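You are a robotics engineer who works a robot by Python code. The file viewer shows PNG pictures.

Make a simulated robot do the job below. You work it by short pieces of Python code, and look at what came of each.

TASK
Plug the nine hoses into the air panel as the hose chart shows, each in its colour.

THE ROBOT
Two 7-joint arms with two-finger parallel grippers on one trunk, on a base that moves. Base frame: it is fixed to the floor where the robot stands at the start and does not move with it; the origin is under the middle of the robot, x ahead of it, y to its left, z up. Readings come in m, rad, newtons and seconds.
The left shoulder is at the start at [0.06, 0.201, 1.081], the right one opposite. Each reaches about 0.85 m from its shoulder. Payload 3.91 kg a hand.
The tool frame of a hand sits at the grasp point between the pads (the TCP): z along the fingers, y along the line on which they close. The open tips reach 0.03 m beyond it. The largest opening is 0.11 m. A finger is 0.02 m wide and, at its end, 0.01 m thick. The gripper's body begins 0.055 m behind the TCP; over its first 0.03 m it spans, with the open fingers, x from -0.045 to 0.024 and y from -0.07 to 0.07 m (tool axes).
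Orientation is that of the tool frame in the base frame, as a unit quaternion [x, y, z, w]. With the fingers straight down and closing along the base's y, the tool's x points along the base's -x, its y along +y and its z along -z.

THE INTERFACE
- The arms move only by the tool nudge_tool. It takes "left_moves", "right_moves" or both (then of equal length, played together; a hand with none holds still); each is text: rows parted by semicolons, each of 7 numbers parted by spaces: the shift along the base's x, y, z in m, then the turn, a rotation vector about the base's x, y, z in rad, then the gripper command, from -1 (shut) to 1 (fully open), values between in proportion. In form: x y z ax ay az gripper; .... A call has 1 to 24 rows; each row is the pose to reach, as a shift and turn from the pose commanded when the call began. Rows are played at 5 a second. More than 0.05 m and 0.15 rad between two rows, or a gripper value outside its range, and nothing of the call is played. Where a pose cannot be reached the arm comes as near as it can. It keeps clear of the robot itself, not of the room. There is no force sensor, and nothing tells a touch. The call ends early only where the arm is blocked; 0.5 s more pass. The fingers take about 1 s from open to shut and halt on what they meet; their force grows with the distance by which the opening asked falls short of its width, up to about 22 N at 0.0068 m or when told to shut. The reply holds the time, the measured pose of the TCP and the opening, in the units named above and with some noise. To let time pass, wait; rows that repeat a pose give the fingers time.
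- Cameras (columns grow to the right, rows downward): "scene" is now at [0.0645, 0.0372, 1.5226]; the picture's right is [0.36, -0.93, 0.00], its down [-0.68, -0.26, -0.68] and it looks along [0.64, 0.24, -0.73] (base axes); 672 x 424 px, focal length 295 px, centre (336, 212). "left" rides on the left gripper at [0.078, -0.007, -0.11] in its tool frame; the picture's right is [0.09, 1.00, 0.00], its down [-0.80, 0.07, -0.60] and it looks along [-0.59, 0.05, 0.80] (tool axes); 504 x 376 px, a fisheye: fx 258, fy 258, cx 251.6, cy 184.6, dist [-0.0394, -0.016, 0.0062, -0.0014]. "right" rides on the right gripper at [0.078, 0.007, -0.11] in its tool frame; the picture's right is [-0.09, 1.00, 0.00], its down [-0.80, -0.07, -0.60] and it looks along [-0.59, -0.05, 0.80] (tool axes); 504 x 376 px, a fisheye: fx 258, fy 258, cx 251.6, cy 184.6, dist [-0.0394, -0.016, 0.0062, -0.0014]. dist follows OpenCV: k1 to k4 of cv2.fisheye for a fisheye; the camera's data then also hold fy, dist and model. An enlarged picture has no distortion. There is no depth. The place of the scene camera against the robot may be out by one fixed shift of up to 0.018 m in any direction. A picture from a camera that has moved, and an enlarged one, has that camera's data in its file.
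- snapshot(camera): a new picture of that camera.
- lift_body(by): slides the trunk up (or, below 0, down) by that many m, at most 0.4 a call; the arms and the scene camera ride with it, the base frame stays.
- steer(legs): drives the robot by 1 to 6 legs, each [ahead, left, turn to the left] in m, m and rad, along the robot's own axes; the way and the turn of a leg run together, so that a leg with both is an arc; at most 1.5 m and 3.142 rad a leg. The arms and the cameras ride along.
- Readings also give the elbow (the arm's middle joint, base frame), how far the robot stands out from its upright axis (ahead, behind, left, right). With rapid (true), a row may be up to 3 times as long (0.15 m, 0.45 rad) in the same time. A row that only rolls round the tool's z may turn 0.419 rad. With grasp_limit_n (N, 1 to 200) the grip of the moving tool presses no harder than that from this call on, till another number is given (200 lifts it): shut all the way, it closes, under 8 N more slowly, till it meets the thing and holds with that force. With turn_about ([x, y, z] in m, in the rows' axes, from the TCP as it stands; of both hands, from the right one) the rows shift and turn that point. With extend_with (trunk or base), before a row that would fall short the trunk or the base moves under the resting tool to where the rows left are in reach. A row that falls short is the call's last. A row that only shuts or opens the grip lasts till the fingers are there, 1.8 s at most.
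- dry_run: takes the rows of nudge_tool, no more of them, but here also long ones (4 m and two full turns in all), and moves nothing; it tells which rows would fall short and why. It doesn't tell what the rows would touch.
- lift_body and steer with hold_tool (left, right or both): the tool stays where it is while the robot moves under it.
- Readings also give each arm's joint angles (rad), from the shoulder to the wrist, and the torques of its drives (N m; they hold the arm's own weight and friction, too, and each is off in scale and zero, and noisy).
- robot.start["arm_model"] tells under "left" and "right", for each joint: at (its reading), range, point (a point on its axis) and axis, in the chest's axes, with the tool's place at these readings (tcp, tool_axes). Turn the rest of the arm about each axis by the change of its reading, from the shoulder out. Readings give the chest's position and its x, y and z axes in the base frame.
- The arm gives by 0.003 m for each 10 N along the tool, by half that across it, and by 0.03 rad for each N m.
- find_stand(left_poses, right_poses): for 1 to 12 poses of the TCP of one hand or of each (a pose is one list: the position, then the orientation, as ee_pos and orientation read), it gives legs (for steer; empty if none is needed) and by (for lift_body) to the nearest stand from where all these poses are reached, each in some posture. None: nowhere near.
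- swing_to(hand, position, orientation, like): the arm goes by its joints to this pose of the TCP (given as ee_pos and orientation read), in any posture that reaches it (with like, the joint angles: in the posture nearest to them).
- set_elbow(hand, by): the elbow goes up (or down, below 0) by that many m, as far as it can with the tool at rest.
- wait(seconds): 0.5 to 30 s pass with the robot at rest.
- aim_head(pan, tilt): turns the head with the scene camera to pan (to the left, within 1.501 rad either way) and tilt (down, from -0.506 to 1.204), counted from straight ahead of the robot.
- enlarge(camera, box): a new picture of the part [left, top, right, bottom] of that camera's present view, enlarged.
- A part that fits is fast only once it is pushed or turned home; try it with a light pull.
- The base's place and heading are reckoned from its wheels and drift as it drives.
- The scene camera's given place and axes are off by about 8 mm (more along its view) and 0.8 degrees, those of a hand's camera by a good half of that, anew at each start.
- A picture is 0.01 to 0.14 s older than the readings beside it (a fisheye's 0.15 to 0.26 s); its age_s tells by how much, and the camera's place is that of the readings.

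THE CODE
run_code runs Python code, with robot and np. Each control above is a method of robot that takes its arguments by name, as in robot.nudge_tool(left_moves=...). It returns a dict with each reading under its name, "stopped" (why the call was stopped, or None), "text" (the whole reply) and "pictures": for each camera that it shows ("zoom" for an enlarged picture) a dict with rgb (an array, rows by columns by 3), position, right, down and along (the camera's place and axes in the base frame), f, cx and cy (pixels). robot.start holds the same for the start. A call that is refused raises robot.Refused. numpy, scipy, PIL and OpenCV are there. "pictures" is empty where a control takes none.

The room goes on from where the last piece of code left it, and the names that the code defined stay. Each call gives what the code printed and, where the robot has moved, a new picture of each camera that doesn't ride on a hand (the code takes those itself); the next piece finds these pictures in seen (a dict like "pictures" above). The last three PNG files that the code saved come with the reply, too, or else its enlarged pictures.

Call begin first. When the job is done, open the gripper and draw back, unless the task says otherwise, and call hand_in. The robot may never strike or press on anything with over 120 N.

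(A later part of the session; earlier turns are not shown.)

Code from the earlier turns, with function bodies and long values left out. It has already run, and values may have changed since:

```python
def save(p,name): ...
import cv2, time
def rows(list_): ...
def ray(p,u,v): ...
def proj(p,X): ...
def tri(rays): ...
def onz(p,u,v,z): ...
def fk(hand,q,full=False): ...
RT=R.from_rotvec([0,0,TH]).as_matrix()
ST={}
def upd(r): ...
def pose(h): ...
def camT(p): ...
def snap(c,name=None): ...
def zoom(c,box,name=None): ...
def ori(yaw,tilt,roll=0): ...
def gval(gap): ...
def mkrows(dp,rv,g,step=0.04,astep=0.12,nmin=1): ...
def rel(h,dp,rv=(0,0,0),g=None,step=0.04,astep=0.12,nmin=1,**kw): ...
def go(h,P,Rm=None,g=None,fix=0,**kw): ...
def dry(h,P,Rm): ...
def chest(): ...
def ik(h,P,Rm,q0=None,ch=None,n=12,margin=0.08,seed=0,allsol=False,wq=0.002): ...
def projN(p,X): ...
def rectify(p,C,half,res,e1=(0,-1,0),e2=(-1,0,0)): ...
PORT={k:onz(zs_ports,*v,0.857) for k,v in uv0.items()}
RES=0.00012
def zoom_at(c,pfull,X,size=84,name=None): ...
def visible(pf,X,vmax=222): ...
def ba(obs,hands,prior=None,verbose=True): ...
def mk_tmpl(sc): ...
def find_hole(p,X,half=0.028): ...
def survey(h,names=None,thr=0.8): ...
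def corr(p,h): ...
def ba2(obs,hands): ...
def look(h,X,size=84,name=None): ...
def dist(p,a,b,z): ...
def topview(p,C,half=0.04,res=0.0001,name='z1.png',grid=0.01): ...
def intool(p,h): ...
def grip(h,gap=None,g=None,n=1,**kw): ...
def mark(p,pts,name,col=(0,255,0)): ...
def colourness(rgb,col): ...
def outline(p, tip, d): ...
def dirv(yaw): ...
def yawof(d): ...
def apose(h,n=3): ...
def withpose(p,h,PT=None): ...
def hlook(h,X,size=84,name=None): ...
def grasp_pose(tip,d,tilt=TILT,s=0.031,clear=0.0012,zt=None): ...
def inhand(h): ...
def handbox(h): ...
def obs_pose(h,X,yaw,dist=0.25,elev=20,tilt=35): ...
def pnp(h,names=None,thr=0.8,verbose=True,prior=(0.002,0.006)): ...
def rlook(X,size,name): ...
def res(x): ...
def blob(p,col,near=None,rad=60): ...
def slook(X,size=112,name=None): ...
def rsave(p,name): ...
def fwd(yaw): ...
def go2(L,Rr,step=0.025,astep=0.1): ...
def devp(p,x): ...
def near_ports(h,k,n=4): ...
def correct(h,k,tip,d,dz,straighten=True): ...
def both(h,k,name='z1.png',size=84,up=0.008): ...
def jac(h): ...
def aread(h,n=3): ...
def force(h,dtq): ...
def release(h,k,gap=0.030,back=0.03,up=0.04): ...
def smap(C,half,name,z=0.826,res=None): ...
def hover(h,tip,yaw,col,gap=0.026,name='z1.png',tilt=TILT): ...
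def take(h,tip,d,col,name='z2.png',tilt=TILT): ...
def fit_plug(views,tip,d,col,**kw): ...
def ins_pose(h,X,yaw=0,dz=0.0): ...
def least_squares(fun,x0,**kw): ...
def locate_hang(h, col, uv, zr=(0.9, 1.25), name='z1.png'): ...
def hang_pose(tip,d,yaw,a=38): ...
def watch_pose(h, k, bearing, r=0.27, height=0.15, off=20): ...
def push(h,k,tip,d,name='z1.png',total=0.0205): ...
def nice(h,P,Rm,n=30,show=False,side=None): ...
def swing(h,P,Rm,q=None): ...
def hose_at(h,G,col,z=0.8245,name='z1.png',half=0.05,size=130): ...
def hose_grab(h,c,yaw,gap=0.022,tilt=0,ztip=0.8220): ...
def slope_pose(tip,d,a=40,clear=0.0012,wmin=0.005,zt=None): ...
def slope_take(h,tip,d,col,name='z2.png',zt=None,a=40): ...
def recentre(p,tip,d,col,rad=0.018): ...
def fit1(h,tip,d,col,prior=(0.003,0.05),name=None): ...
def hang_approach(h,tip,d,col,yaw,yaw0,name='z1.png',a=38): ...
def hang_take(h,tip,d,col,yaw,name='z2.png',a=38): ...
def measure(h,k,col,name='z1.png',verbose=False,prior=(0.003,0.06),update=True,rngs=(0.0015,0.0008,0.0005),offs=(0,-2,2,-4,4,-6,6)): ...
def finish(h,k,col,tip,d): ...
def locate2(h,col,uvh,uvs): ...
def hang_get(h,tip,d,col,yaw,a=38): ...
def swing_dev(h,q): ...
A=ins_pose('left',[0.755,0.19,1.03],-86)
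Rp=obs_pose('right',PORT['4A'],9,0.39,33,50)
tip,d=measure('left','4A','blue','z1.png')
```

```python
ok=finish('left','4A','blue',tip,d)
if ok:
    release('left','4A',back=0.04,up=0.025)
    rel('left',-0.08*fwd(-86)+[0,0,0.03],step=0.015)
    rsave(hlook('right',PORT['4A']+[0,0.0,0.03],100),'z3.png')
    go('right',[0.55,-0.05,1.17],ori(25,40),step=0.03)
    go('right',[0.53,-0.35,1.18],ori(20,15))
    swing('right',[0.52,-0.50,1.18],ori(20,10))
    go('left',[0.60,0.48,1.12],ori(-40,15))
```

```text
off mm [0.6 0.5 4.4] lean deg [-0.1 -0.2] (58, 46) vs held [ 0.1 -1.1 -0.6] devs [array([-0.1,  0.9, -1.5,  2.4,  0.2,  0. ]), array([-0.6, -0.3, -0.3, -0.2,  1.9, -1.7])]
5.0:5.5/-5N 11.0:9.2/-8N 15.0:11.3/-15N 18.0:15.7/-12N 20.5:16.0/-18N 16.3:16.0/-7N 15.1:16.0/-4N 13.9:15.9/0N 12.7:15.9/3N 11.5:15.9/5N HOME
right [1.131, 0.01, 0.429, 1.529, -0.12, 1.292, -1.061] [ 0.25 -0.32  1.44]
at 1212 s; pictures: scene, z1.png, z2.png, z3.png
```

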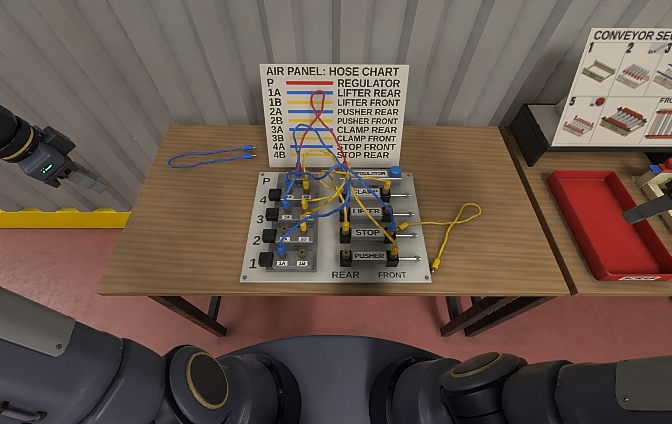

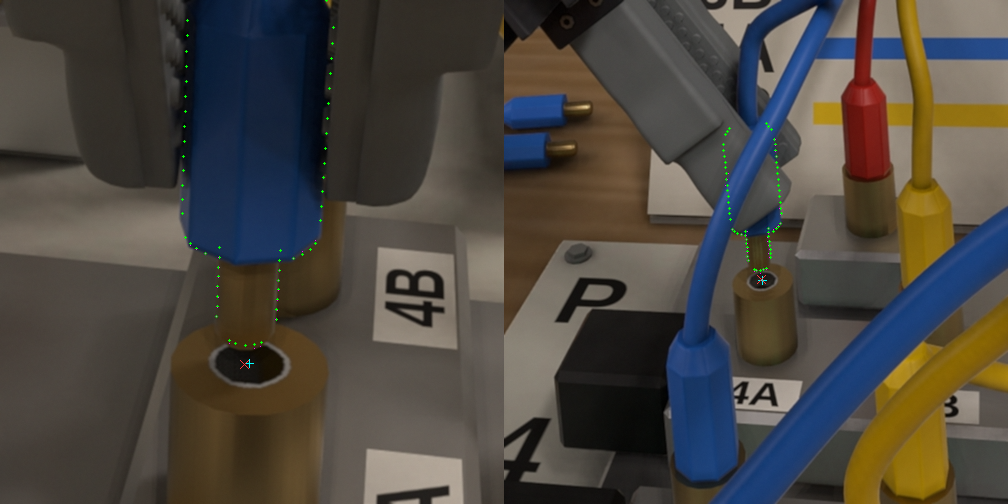

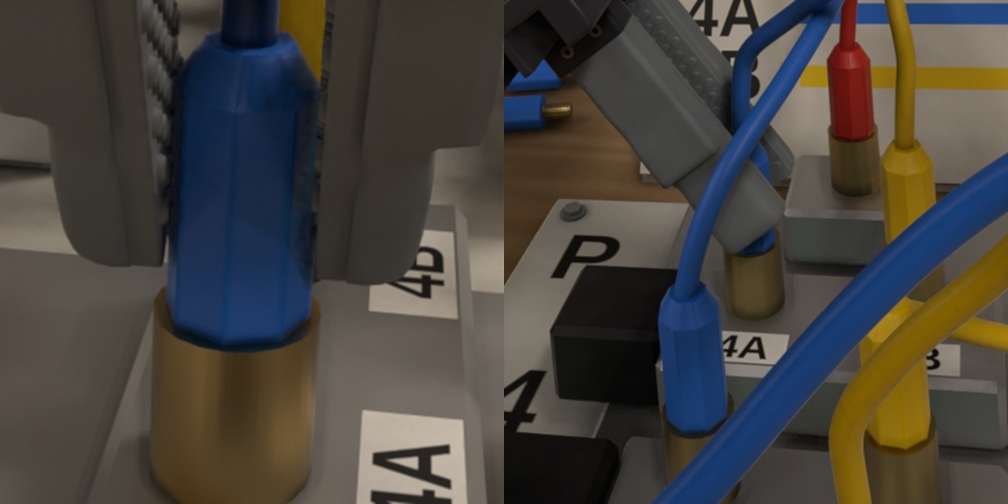

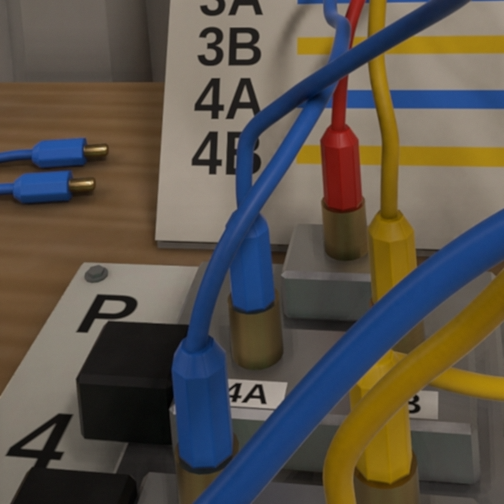

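```python
smap([0.62,-0.29],0.15,'z2.png')
grip('right',0.04)
go('right',[0.60,-0.32,1.02],ori(-15,0))
go('right',[0.595,-0.285,0.925],ori(-18,0),step=0.025); apose('right',1); print(ST['right_joint angles'])
c,yaw=hose_at('right',[0.592,-0.272],'yellow',z=0.826)
```

```text
[0.531, 0.581, 0.386, 1.969, -0.866, 0.756, 0.794]
[ 0.5912 -0.2737] -27.4
at 1217 s; pictures: scene, z2.png, z1.png
```

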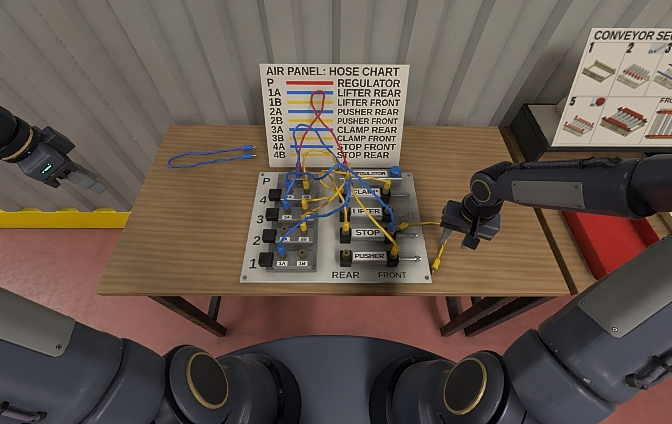

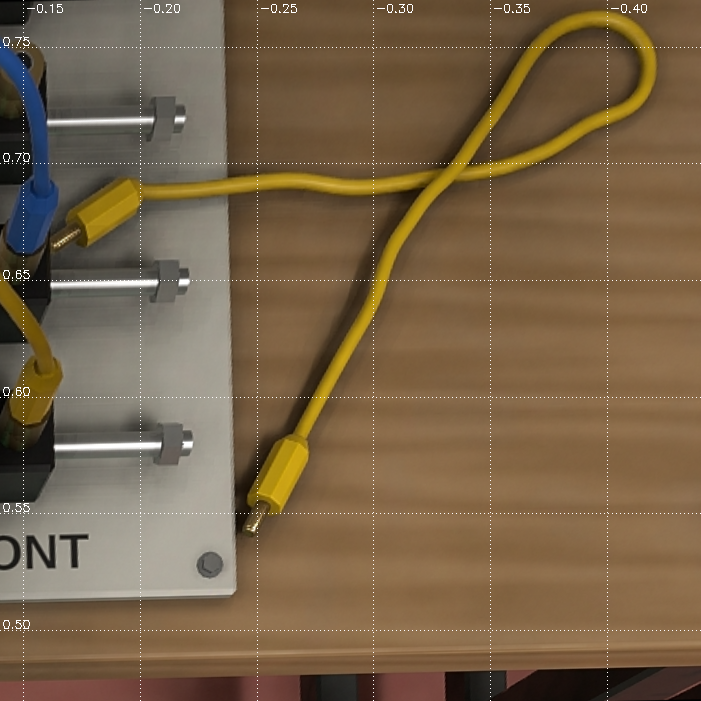

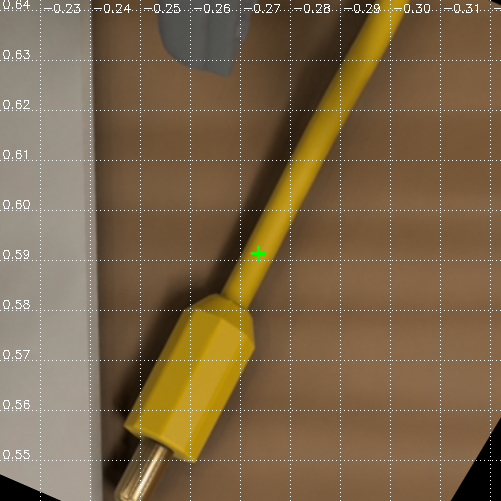

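```python
hose_grab('right',[0.612,-0.2845],-27,gap=0.022)
rel('right',[0,0,0.008],step=0.005)
go('right',[0.625,-0.375,0.860],ori(-20,0),step=0.008)
rel('right',[0,0,-0.006],step=0.006)
grip('right',0.026,grasp_limit_n=200)
rel('right',[0,0,0.06],step=0.02)
go('right',[0.52,-0.52,1.10],ori(-10,0))
smap([0.64,-0.36],0.17,'z2.png');
```

```text
at [-1.7  1.  -0.2]
gap 0.0053
at 1231 s; pictures: scene, z2.png
```

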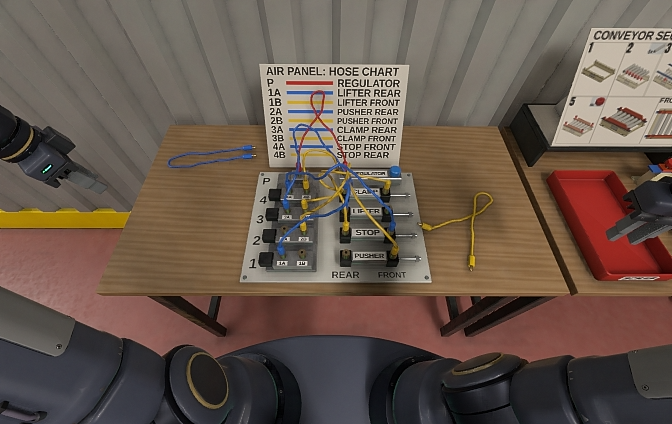

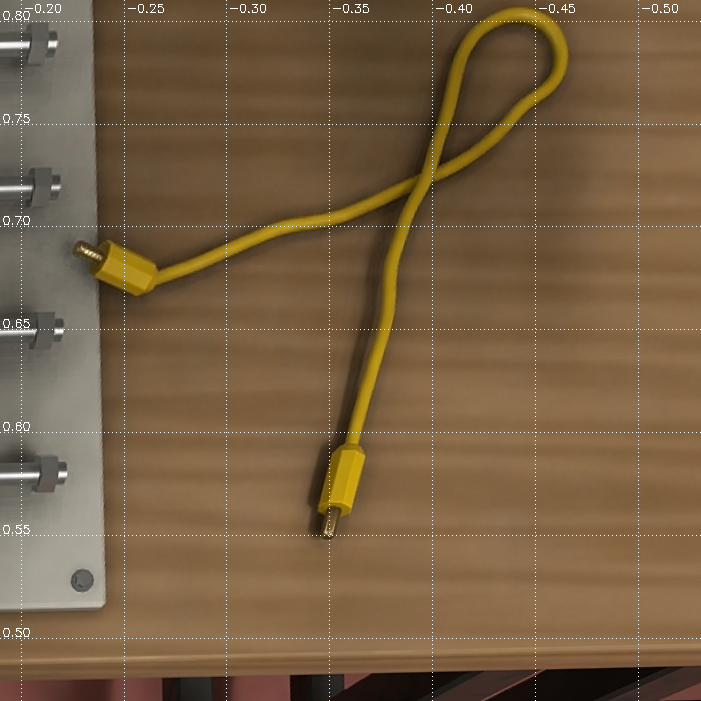

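```python
swing('right',[0.56,-0.38,1.05],ori(-15,-20))
tip,d=hover('right',[0.549,-0.349],-16,'yellow',0.028)
```

```text
right [0.305, 0.386, -0.077, 1.632, -0.33, 1.368, 0.049] [ 0.36 -0.34  1.41]
[ 0.5479 -0.3487  0.829 ] -14.9 (61, 59) [0.379, 1.073, -0.11, 1.147, -0.26, 1.641, 0.049]
at 1238 s; pictures: scene, z1.png
```

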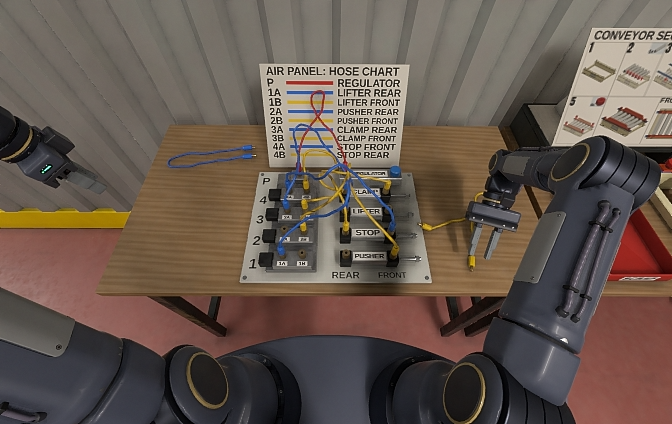

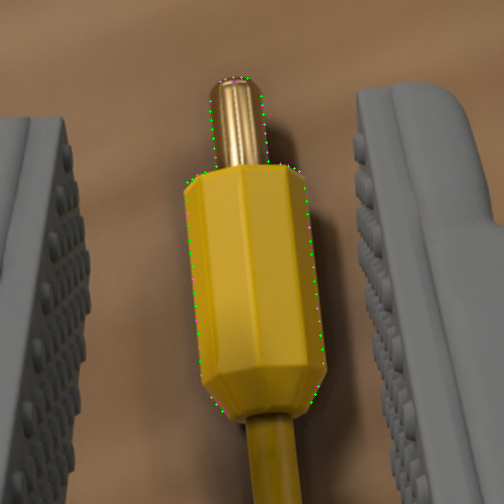

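```python
take('right',tip,d,'yellow')
rel('right',[0,0,0.03],step=0.01)
rel('right',[0.02,-0.03,0.15],step=0.025)
go('right',*ins_pose('right',[0.56,-0.40,1.22],0),step=0.02,astep=0.09)
go('right',*ins_pose('right',[0.56,-0.36,1.44],15),step=0.02)
A=ins_pose('right',[0.55,-0.22,1.48],20); print(dry('right',*A))
go('right',*A,step=0.015)
swing('left',[0.54,0.22,1.24],ori(-55,35))
Pl,Rl=obs_pose('left',[0.62,-0.20,1.12],-68,0.36,25,38); print(Pl)
grip('left',0.05); go('left',Pl,Rl); upd(robot.wait(seconds=3))
rsave(snap('left'),'left.png'); print(ST['left_joint angles'],ST['right_joint angles'])
```

```text
at [ 0.2 -0.3  0.5]
gap 0.0148 (array([ 0.0166, -0.0001,  0.0489]), array([0.6698, 0.    , 0.7425])) (49, 43)
every row is in reach
left [0.105, -0.243, 0.047, 1.89, 0.211, 1.171, -1.133] [0.16 0.31 1.44]
[ 0.5529 -0.016   1.2335]
[-0.194, 0.113, 0.461, 1.855, 0.035, 0.834, -0.616] [-0.033, -0.119, 0.475, 0.937, -0.304, 1.716, -0.082]
at 1264 s; pictures: scene, z2.png, left.png
```

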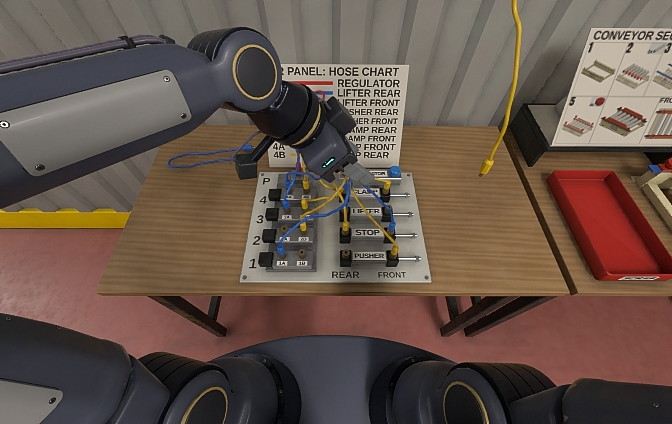

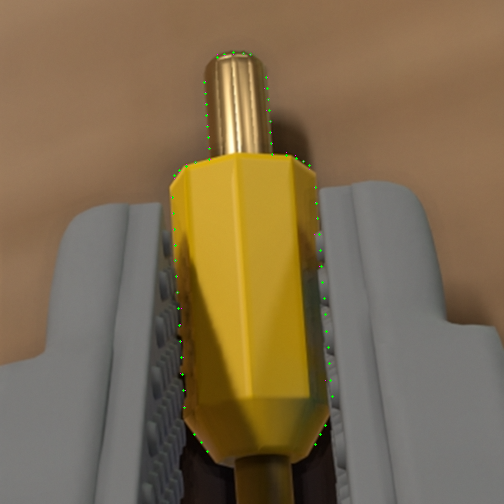

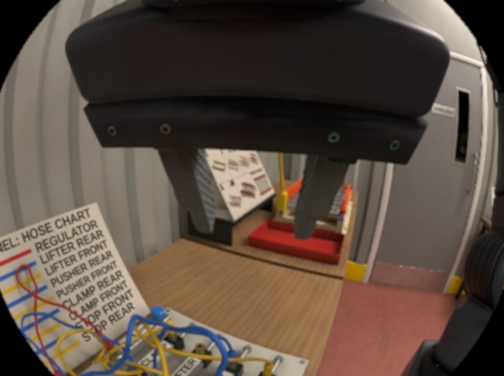

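```python
tip,d=locate2('left','yellow',(283,197),(487,167))
hang_get('left',tip,d,'yellow',-62)
go2(ins_pose('left',[0.58,-0.03,1.16],-40),ins_pose('right',[0.60,-0.25,1.36],45))
go2(ins_pose('left',[0.56,0.02,1.14],-20),ins_pose('right',[0.68,-0.23,1.12],88))
print(ST['left_joint angles'],ST['right_joint angles'])
for h in('left','right'):
    q=nice(h,*pose(h)); print(h,q.round(2),swing_dev(h,q))
```

```text
[ 0.6154 -0.2645  1.153 ] [0.0014783152175633218, 0.001478315217563477]
[ 0.6203 -0.2675  1.1203] [ 0.0097 -0.0026 -0.9999] (63, 43)
[ 0.6235 -0.2715  1.1191] [-0.0174  0.0362 -0.9992] (63, 62)
e [ 1.2 -0.2 -0.6] (60, 55)
gap 0.0143 (array([ 0.0185, -0.    ,  0.0482]), array([0.6235, 0.    , 0.7818])) (35, 32)
[-0.745, 0.037, 0.098, 2.117, -0.78, 0.759, 0.894] [0.188, 0.415, -0.087, 1.353, 0.415, 1.463, -1.871]
left [-0.74  0.04  0.09  2.12 -0.78  0.75  0.89] 0.002489411341597797
right [ 0.22  0.42 -0.04  1.35  0.39  1.46 -1.86] 0.0017270572271227986
at 1280 s; pictures: scene, z1.png, z2.png
```

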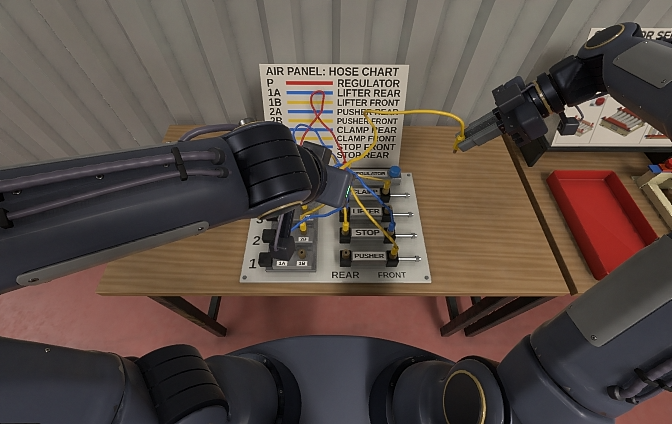

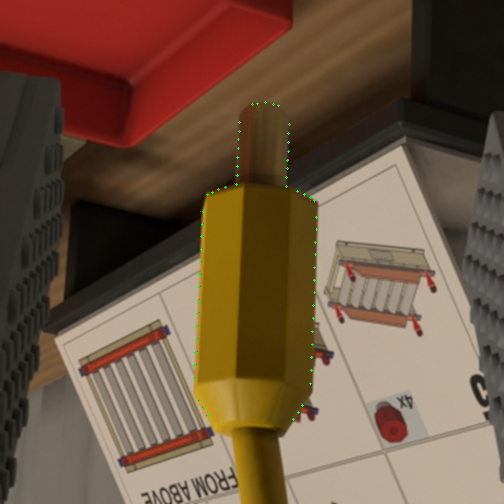

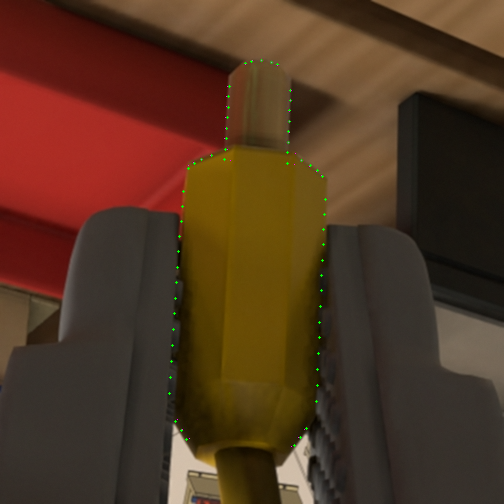

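```python
W=watch_pose('left','LIF',-33,0.32,0.17); print(W[0],dry('left',*W))
A=ins_pose('right',PORT['LIF']-0.08*fwd(88),88,0.045); print(dry('right',*A))
go2(W,A,step=0.02)
rsave(hlook('left',PORT['LIF']+[0,-0.02,0.04],150),'z2.png')
go('right',*ins_pose('right',PORT['LIF'],88,0.028),step=0.012)
rsave(hlook('left',PORT['LIF']+[0,-0.01,0.03],110),'z3.png'); print(ST['left_joint angles'],ST['right_joint angles'])
```

```text
[0.5666 0.0138 1.0138] every row is in reach
every row is in reach
[-0.784, 0.536, -0.089, 2.328, -1.866, 0.497, 2.154] [0.211, 0.803, 0.002, 1.543, 0.49, 0.911, -2.073]
at 1285 s; pictures: scene, z2.png, z3.png
```

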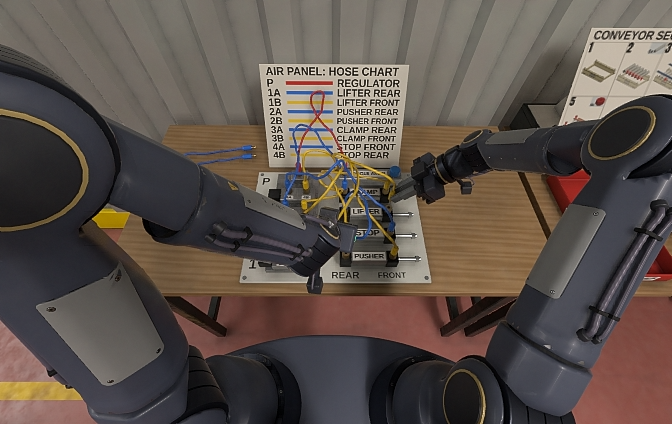

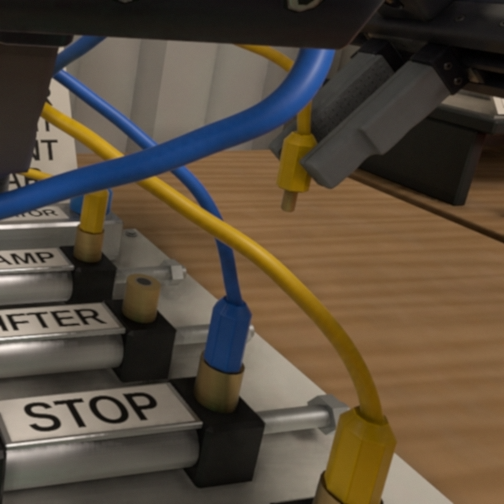

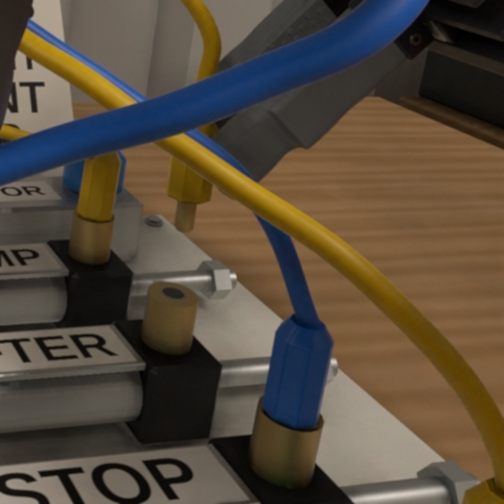

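```python
go('right',*ins_pose('right',PORT['LIF'],88,0.013),step=0.012)
tip,d=measure('right','LIF','yellow','z1.png'); rsave(snap('left'),'left.png')
```

```text
no port seen by right
[(0, 61, 0.3), (-2, 49, -1.0), (2, 63, 0.3), (-4, 27, -4.9), (4, 38, 0.2), (-6, 27, -8.1), (6, 35, 5.3)]
off mm [-1.5  0.6 13.5] lean deg [-0.6  0.3] (71, 61) vs held [ 0.2  0.2 -0.1] devs [None, array([-0.4, -0.7, -0.5,  0. , -0.3,  2.3])]
at 1287 s; pictures: scene, z1.png, left.png
```

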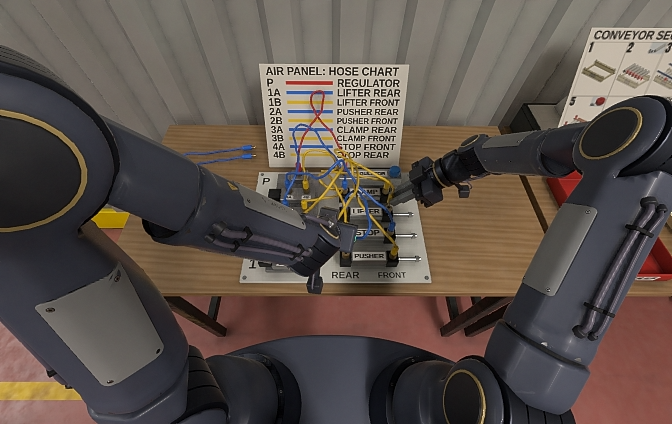

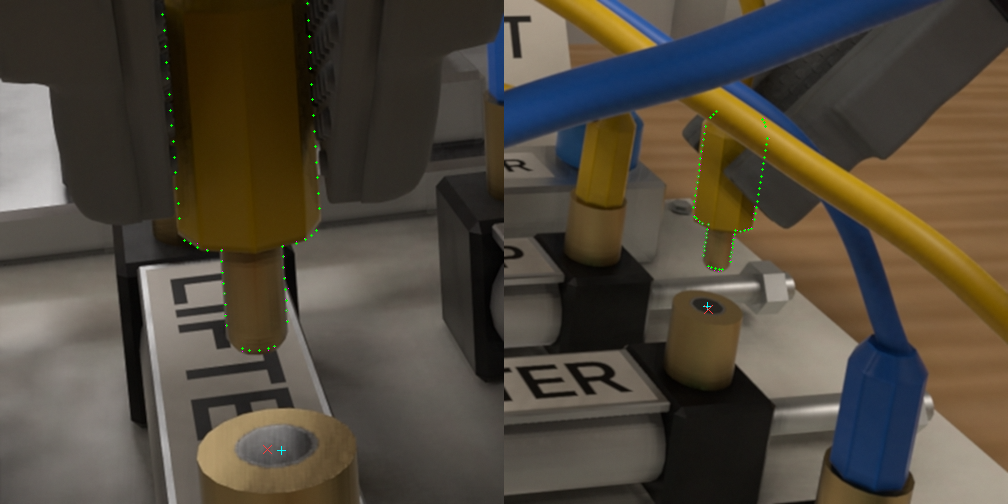

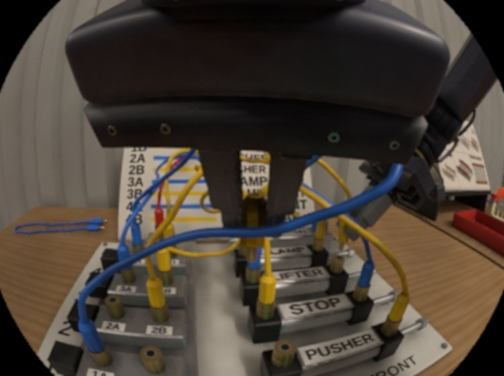

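```python
_fh=find_hole
def chroma_t(sc):
    n=int(0.0072/RES); yy,xx=np.mgrid[-n:n+1,-n:n+1]; rr=np.hypot(xx,yy)*RES*1000/sc
    return cv2.GaussianBlur((rr>5.2).astype(np.float32),(0,0),2.0)
CTS=[chroma_t(s) for s in(0.90,0.94)]
def find_hole(p,X,half=0.028):
    b=_fh(p,X,half)
    if b[1]>0.75: return b
    im,G=rectify(p,X,min(half,0.012),RES); f=im.astype(np.float32); ch=np.clip((f[...,0]-f[...,2])/(f.sum(2)+40),0,0.16)
    best=b
    for TM in CTS:
        s=cv2.matchTemplate(ch,TM,cv2.TM_CCOEFF_NORMED); j,i=np.unravel_index(np.argmax(s),s.shape); n=TM.shape[0]//2
        if min(i,j,s.shape[0]-1-j,s.shape[1]-1-i)>=2 and s[j,i]>0.85 and s[j,i]>best[1]: best=(G[j+n,i+n],float(s[j,i]),f,(i+n,j+n,0))
    return best
tip,d=measure('right','LIF','yellow','z1.png',verbose=True,offs=(0,-2,2))
```

```text
LIF 0.95 [-0.4  1.1  0. ]; 
 right 1 dev [ 0.3 -0.2 -0.4 -0.7 -0.2 -0.5] sd [0.9 1.8 1.3 5.4 5.8 5.5] rms 0.001101879153120715
LIF 0.8 [ 0.7 -0.4  0. ]; PUR 0.97 [0.6 0.1 0. ]; 2A 0.94 [1.2 0.6 0. ]; 
 left 3 dev [-0.2 -0.3 -0.5 -0.9  0.3  1.4] sd [0.3 0.4 0.5 1.1 2.1 0.8] rms 0.00341028993458087
[(0, 59, 0.0), (-2, 55, 0.0), (2, 57, -0.0)]
off mm [-1.1  0.4 13.2] lean deg [-0.6  0.4] (71, 60) vs held [0.  0.  0.1] devs [array([ 0.3, -0.2, -0.4, -0.7, -0.2, -0.5]), array([-0.2, -0.3, -0.5, -0.9,  0.3,  1.4])]
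at 1288 s; pictures: scene, z1.png
```

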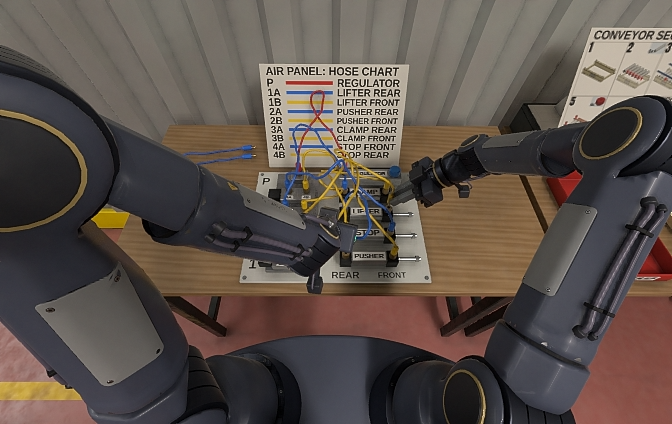

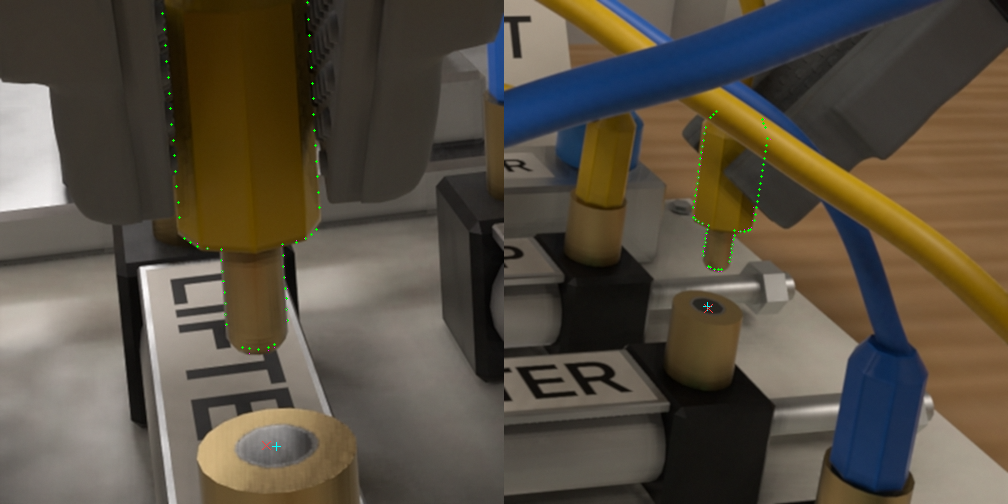

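```python
ok=finish('right','LIF','yellow',tip,d)
if ok:
    release('right','LIF',back=0.04,up=0.025)
    rel('right',-0.08*fwd(88)+[0,0,0.02],step=0.015)
    go('right',[0.60,-0.30,1.06],ori(70,45)); grip('right',0.06)
    go('left',*ins_pose('left',[0.58,0.02,1.10],-13),step=0.015)
    rsave(snap('right'),'z3.png')
```

```text
off mm [0.4 0.9 5.4] lean deg [ 0.3 -0.2] (71, 57) vs held [-0.1 -0.7  0.3] devs [array([-0.2, -0.2, -0.4, -0.7,  0.2,  0.3]), array([-0.2, -0.3, -0.5, -0.9,  0.3,  1.4])]
5.0:4.2/-4N 11.0:8.9/-9N 15.0:9.0/-14N 18.0:13.2/-10N 20.5:13.4/-17N 13.7:13.2/-3N 12.5:13.2/1N 11.3:13.1/5N HOME
at 1315 s; pictures: scene, z1.png, z2.png, z3.png
```

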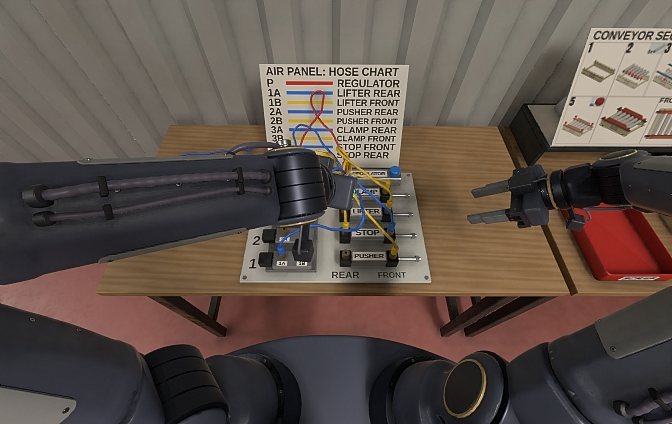

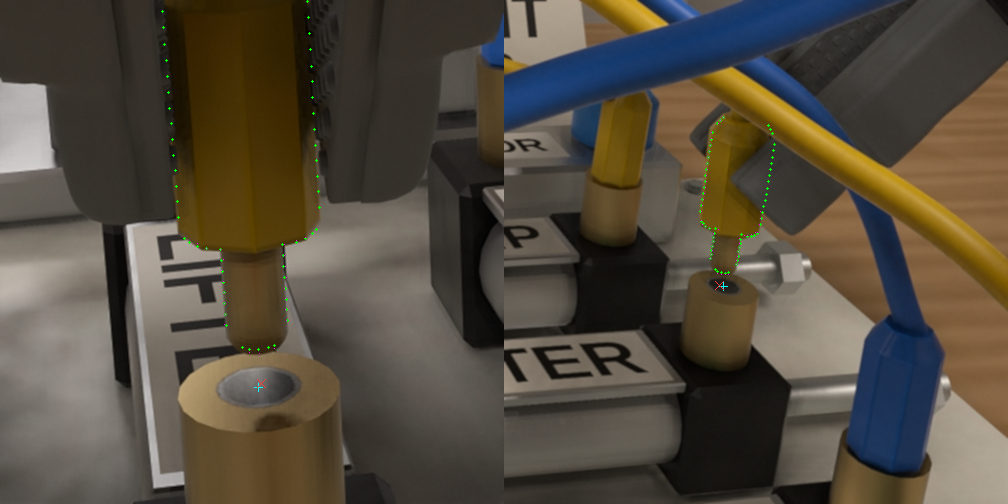

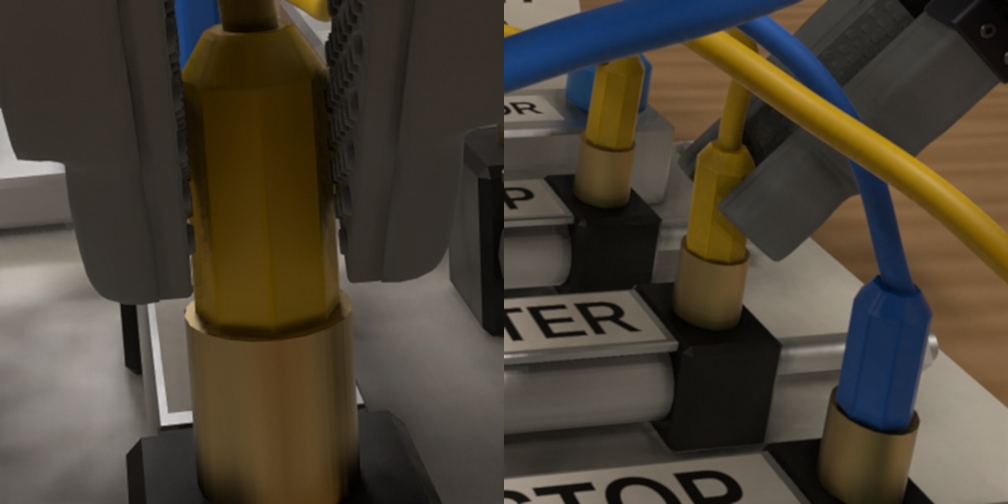

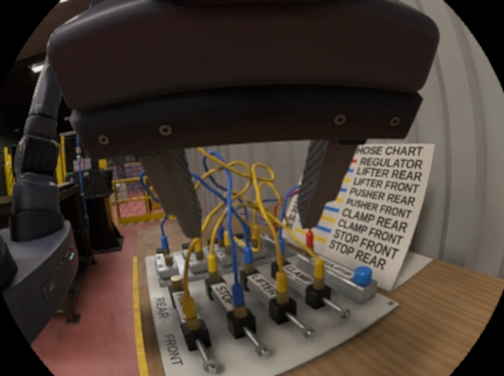

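```python
go('right',[0.60,-0.32,1.12],ori(60,35))
r=upd(robot.steer(legs=[[-0.08,0,0]],hold_tool='left')); print(pose('left')[0],pose('right')[0],chest()[0],ST['robot x, y, heading'])
go('left',*ins_pose('left',[0.515,0.075,1.09],-10),step=0.015)
Rp=obs_pose('right',PORT['1B'],68,0.36,28,40); print(Rp[0],dry('right',*Rp))
go('right',[0.47,-0.22,1.08],ori(65,40)); go('right',*Rp); apose('right',1)
x=pnp('right',['1B','PUR','2A'])
rsave(snap('right'),'right.png'); print(ST['left_joint angles'],ST['right_joint angles'])
```

```text
[0.5636 0.0238 1.1497] [ 0.5162 -0.32    1.1203] [ 0.1015 -0.0015  1.1263] [0.0972, 0.0332, 0.335]
[ 0.4998 -0.088   1.0188] every row is in reach
1B 0.94 [-0.4  4.9  0. ]; PUR 0.91 [-0.5  3.5  0. ]; 2A 0.91 [0.1 4.8 0. ]; 
 right 3 dev [ 1.  -1.5 -2.  -1.3 -4.8  0.5] sd [0.8 0.5 1.1 2.5 3.3 1.1] rms 0.01884326347660364
[-0.667, 0.087, -0.04, 2.208, -0.998, 0.616, 1.098] [0.106, 0.374, 0.161, 2.211, 0.696, 0.374, -1.827]
at 1323 s; pictures: scene, right.png
```

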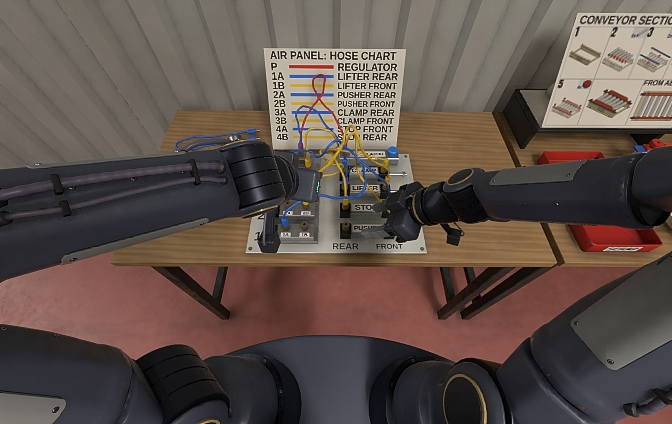

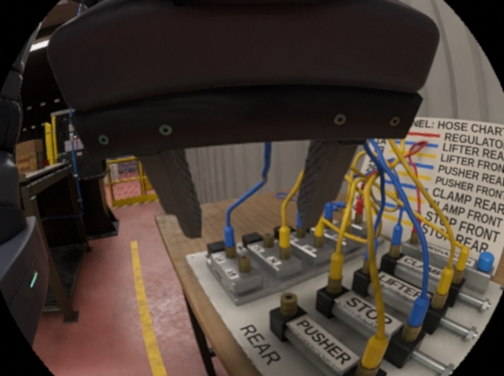

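```python
for k in PORT: PORT[k]=PORT[k]+[0,0.002,0]
A=ins_pose('left',PORT['1B']-0.05*fwd(-10),-10,0.04); print(dry('left',*A))
go('left',*A,step=0.015)
rsave(snap('right'),'right.png')
go('left',*ins_pose('left',PORT['1B'],-10,0.028),step=0.012)
go('left',*ins_pose('left',PORT['1B'],-10,0.013),step=0.012)
tip,d=measure('left','1B','yellow','z1.png'); print(ST['left_joint angles'])
```

```text
every row is in reach
[(0, 39, 0.0), (-2, 49, -2.3), (2, 34, 3.5), (-4, 50, -2.3), (4, 35, 4.2), (-6, 26, -6.4), (6, 35, 5.6)]
off mm [-1.4  2.9 13.1] lean deg [ 1.9 -0.3] (57, 45) vs held [-1.8  0.5  1.4] devs [array([-0.2,  2.4, -1.3, -0.5, -2.9,  1.3]), array([ 0.5,  0.3, -1.1, -2.6, -3.6, -0.7])]
[-0.3, 0.702, -0.035, 2.26, -2.489, 0.522, 2.433]
at 1329 s; pictures: scene, right.png, z1.png
```

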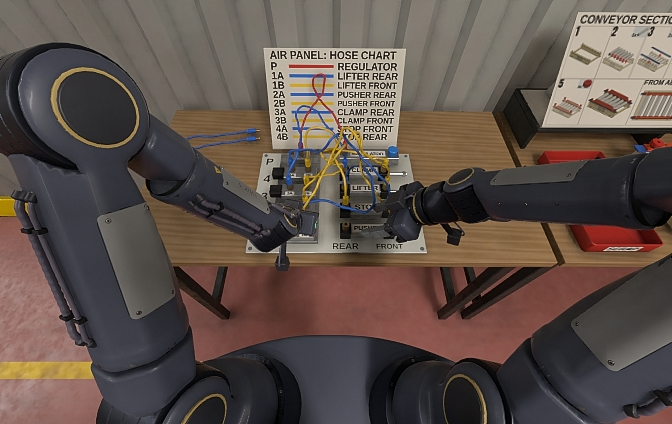

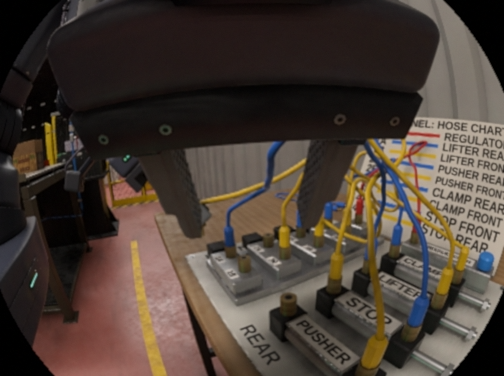

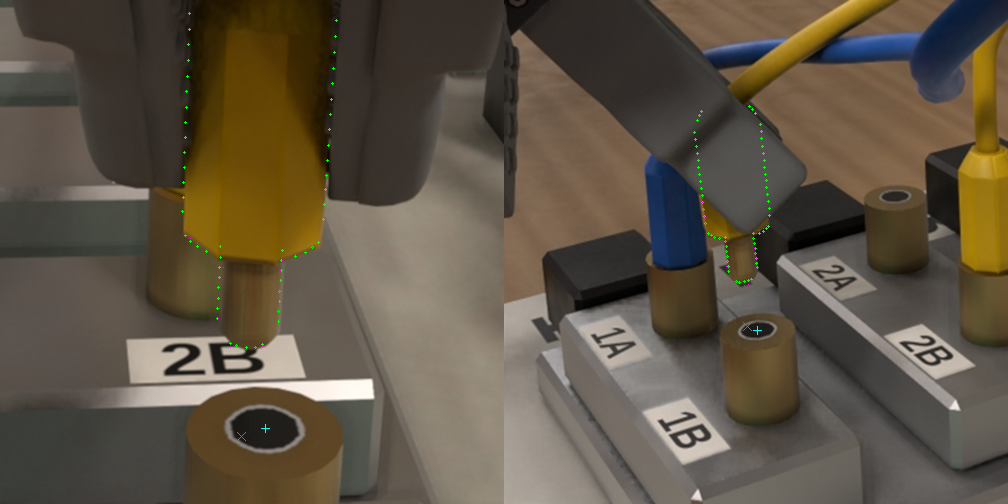

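```python
ok=finish('left','1B','yellow',tip,d)
if ok:
    release('left','1B',back=0.04,up=0.04)
    go('left',[0.47,0.20,1.06],ori(-30,35))
    go('left',[0.58,0.33,1.0],ori(-80,50))
    rsave(hlook('left',PORT['2A']+[0,-0.02,0.03],170),'z3.png')
    go('right',[0.46,-0.30,1.12],ori(40,25))
```

```text
off mm [ 0.3 -0.5  4.8] lean deg [-1.  -0.1] (56, 48) vs held [-0.1 -0.2 -0.3] devs [array([-0.6,  0.6, -0.9, -1.2, -0.9,  2.9]), array([ 0.5,  0.4, -1.4, -2.5, -4.5, -0.6])]
5.0:4.6/-4N 11.0:7.9/-7N 15.0:10.2/-15N 18.0:14.4/-15N 20.5:14.4/-22N 14.7:14.4/-5N 13.5:14.3/2N 12.3:14.3/9N HOME
go err right [ 0.0021  0.0015 -0.0043] 0.0070977233840564535
at 1356 s; pictures: scene, z1.png, z2.png, z3.png
```

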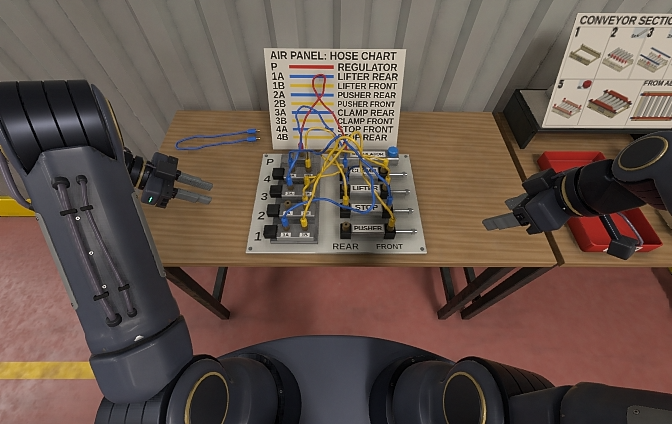

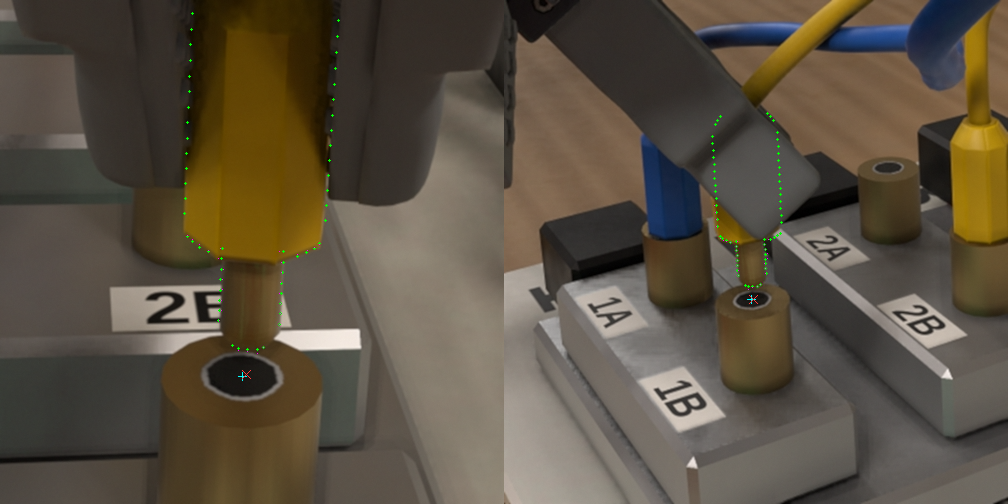

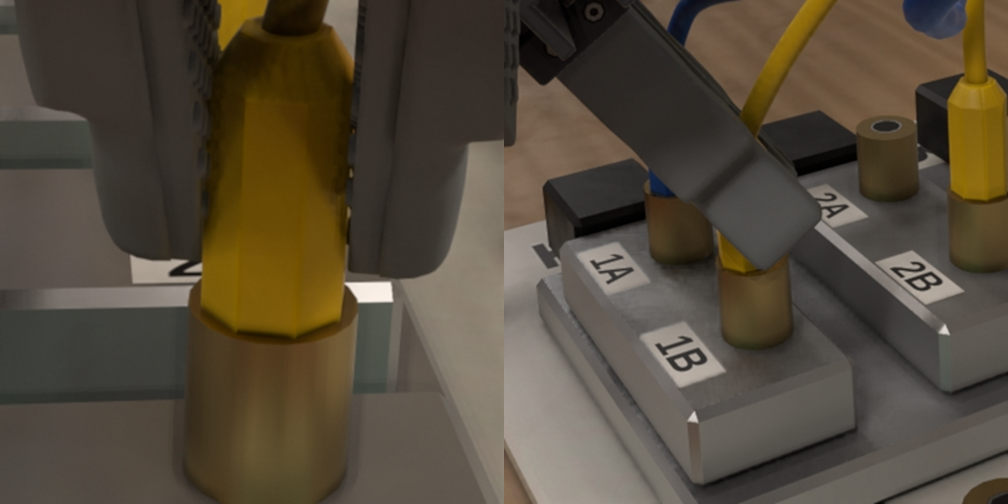

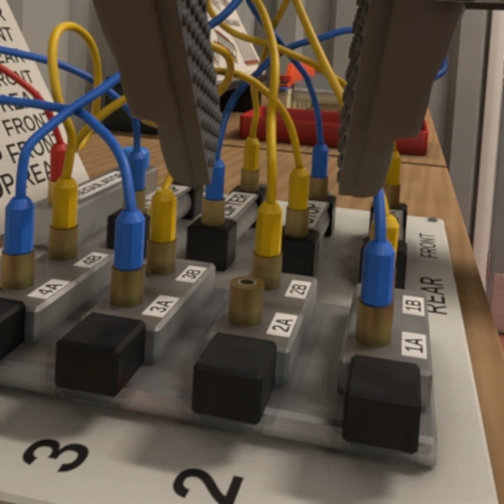

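```python
go2(([0.50,0.48,1.15],ori(-10,15)),([0.44,-0.42,1.18],ori(20,15)),step=0.04)
r=upd(robot.steer(legs=[[0.10,0,0]])); print(pose('left')[0],pose('right')[0],chest()[0],ST['robot x, y, heading'])
pz=smap([0.90,0.42],0.17,'z2.png')
for yaw,tilt in[(10,50),(20,50),(25,55),(0,55)]:
    Rm=ori(yaw,tilt); P=np.array([0.90,0.553,0.825])-0.025*Rm[:,2]; s=ik('left',P,Rm,n=10); print(yaw,tilt,None if s is None else (round(s[0],2),s[1].round(2),s[2].round(2)))
```

```text
[0.6028 0.4812 1.1498] [ 0.5398 -0.4191  1.1786] [0.2025 0.0006 1.1253] [0.192, 0.0606, 0.322]
10 50 (0.85, array([ 0.6 ,  1.21, -0.1 ,  0.89, -1.84, -0.24,  1.39]), array([0.52, 0.41, 1.18]))
20 50 (0.85, array([ 0.48,  1.21, -0.28,  0.96, -1.2 , -0.15,  1.03]), array([0.54, 0.38, 1.19]))
25 55 (0.81, array([ 0.38,  1.25, -0.45,  1.02, -0.46, -0.26,  0.51]), array([0.56, 0.35, 1.19]))
0 55 (0.78, array([ 0.84,  1.27,  0.34,  0.82,  0.77,  0.3 , -1.72]), array([0.48, 0.46, 1.14]))
at 1361 s; pictures: scene, z2.png
```

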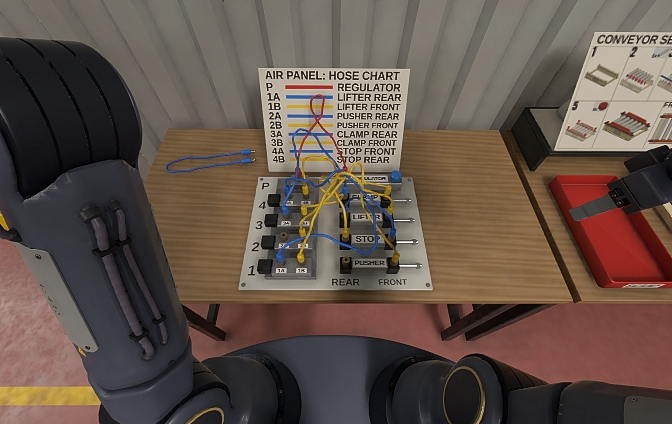

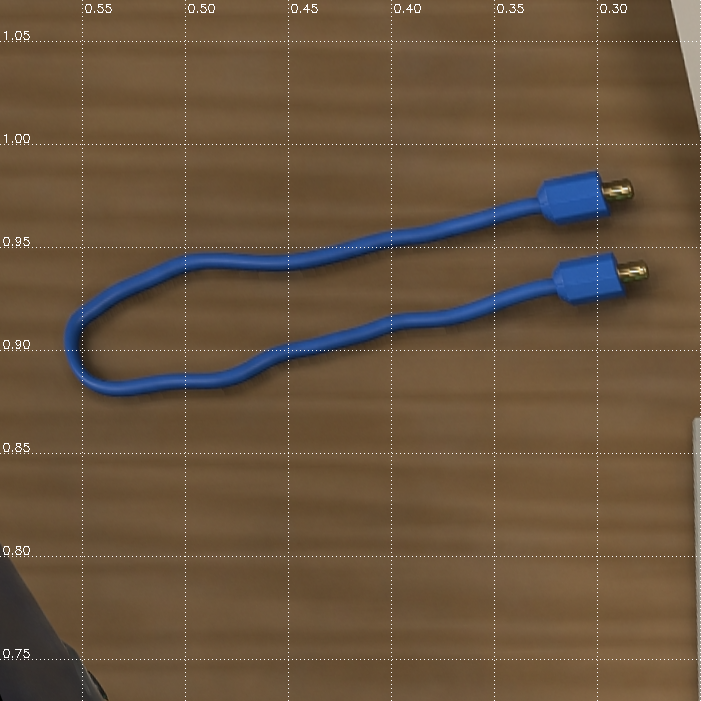

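```python
Rm=ori(3,42); C=np.array([0.903,0.555,0.822]); P=C-Rm@np.array([0.01,0,0.03])
grip('left',0.03)
swing('left',[0.72,0.52,1.02],ori(3,35))
print(dry('left',P+[0,0,0.03],Rm))
go('left',P+[0,0,0.03],Rm,step=0.025); apose('left',1); print(ST['left_joint angles'])
c,yaw=hose_at('left',[0.903,0.555],'blue',z=0.824,half=0.04,size=100)
```

```text
left [0.663, 0.478, -0.007, 1.539, 0.278, 0.435, -0.944] [0.38 0.39 1.37]
every row is in reach
[0.641, 1.169, 0.049, 0.726, 0.291, 0.468, -0.934]
[0.902  0.5594] 9.0
at 1370 s; pictures: scene, z1.png
```

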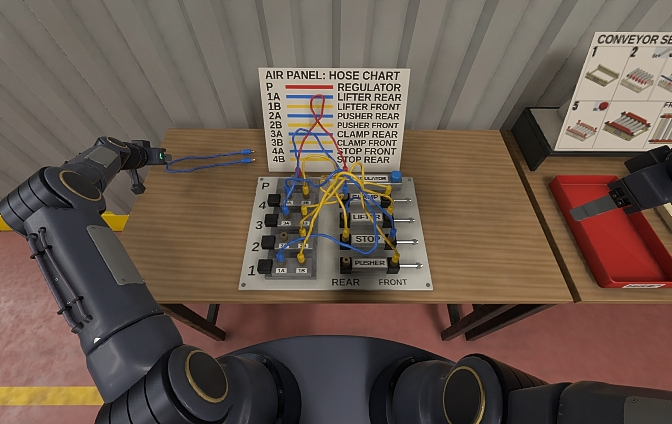

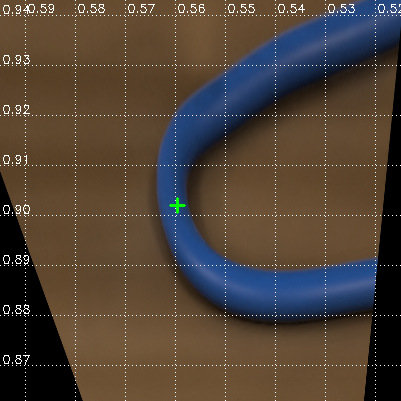

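```python
grip('left',0.022)
C=np.array([0.904,0.5598,0.8218]); P=C-Rm@np.array([0.01,0,0.03])
go('left',P+[0,0,0.012],Rm,step=0.01); apose('left',1)
go('left',P,Rm,step=0.005); print(((apose('left',1)[0]-P)*1000).round(1))
print(grip('left',g=-1,grasp_limit_n=14))
rel('left',[0,0,0.008],step=0.004); print(ST['left_finger_gap'])
go('left',P+[-0.12,-0.01,0.01],ori(10,42),step=0.012)
zoom('scene',[110,120,290,290],'z1.png')
go('left',P+[-0.25,-0.04,0.01],ori(25,42),step=0.012); print(ST['left_finger_gap'])
zoom('scene',[110,120,290,290],'z2.png');
```

```text
[ 0.2  0.6 -1.4]
0.0056
0.0056
0.0056
at 1381 s; pictures: scene, z1.png, z2.png
```

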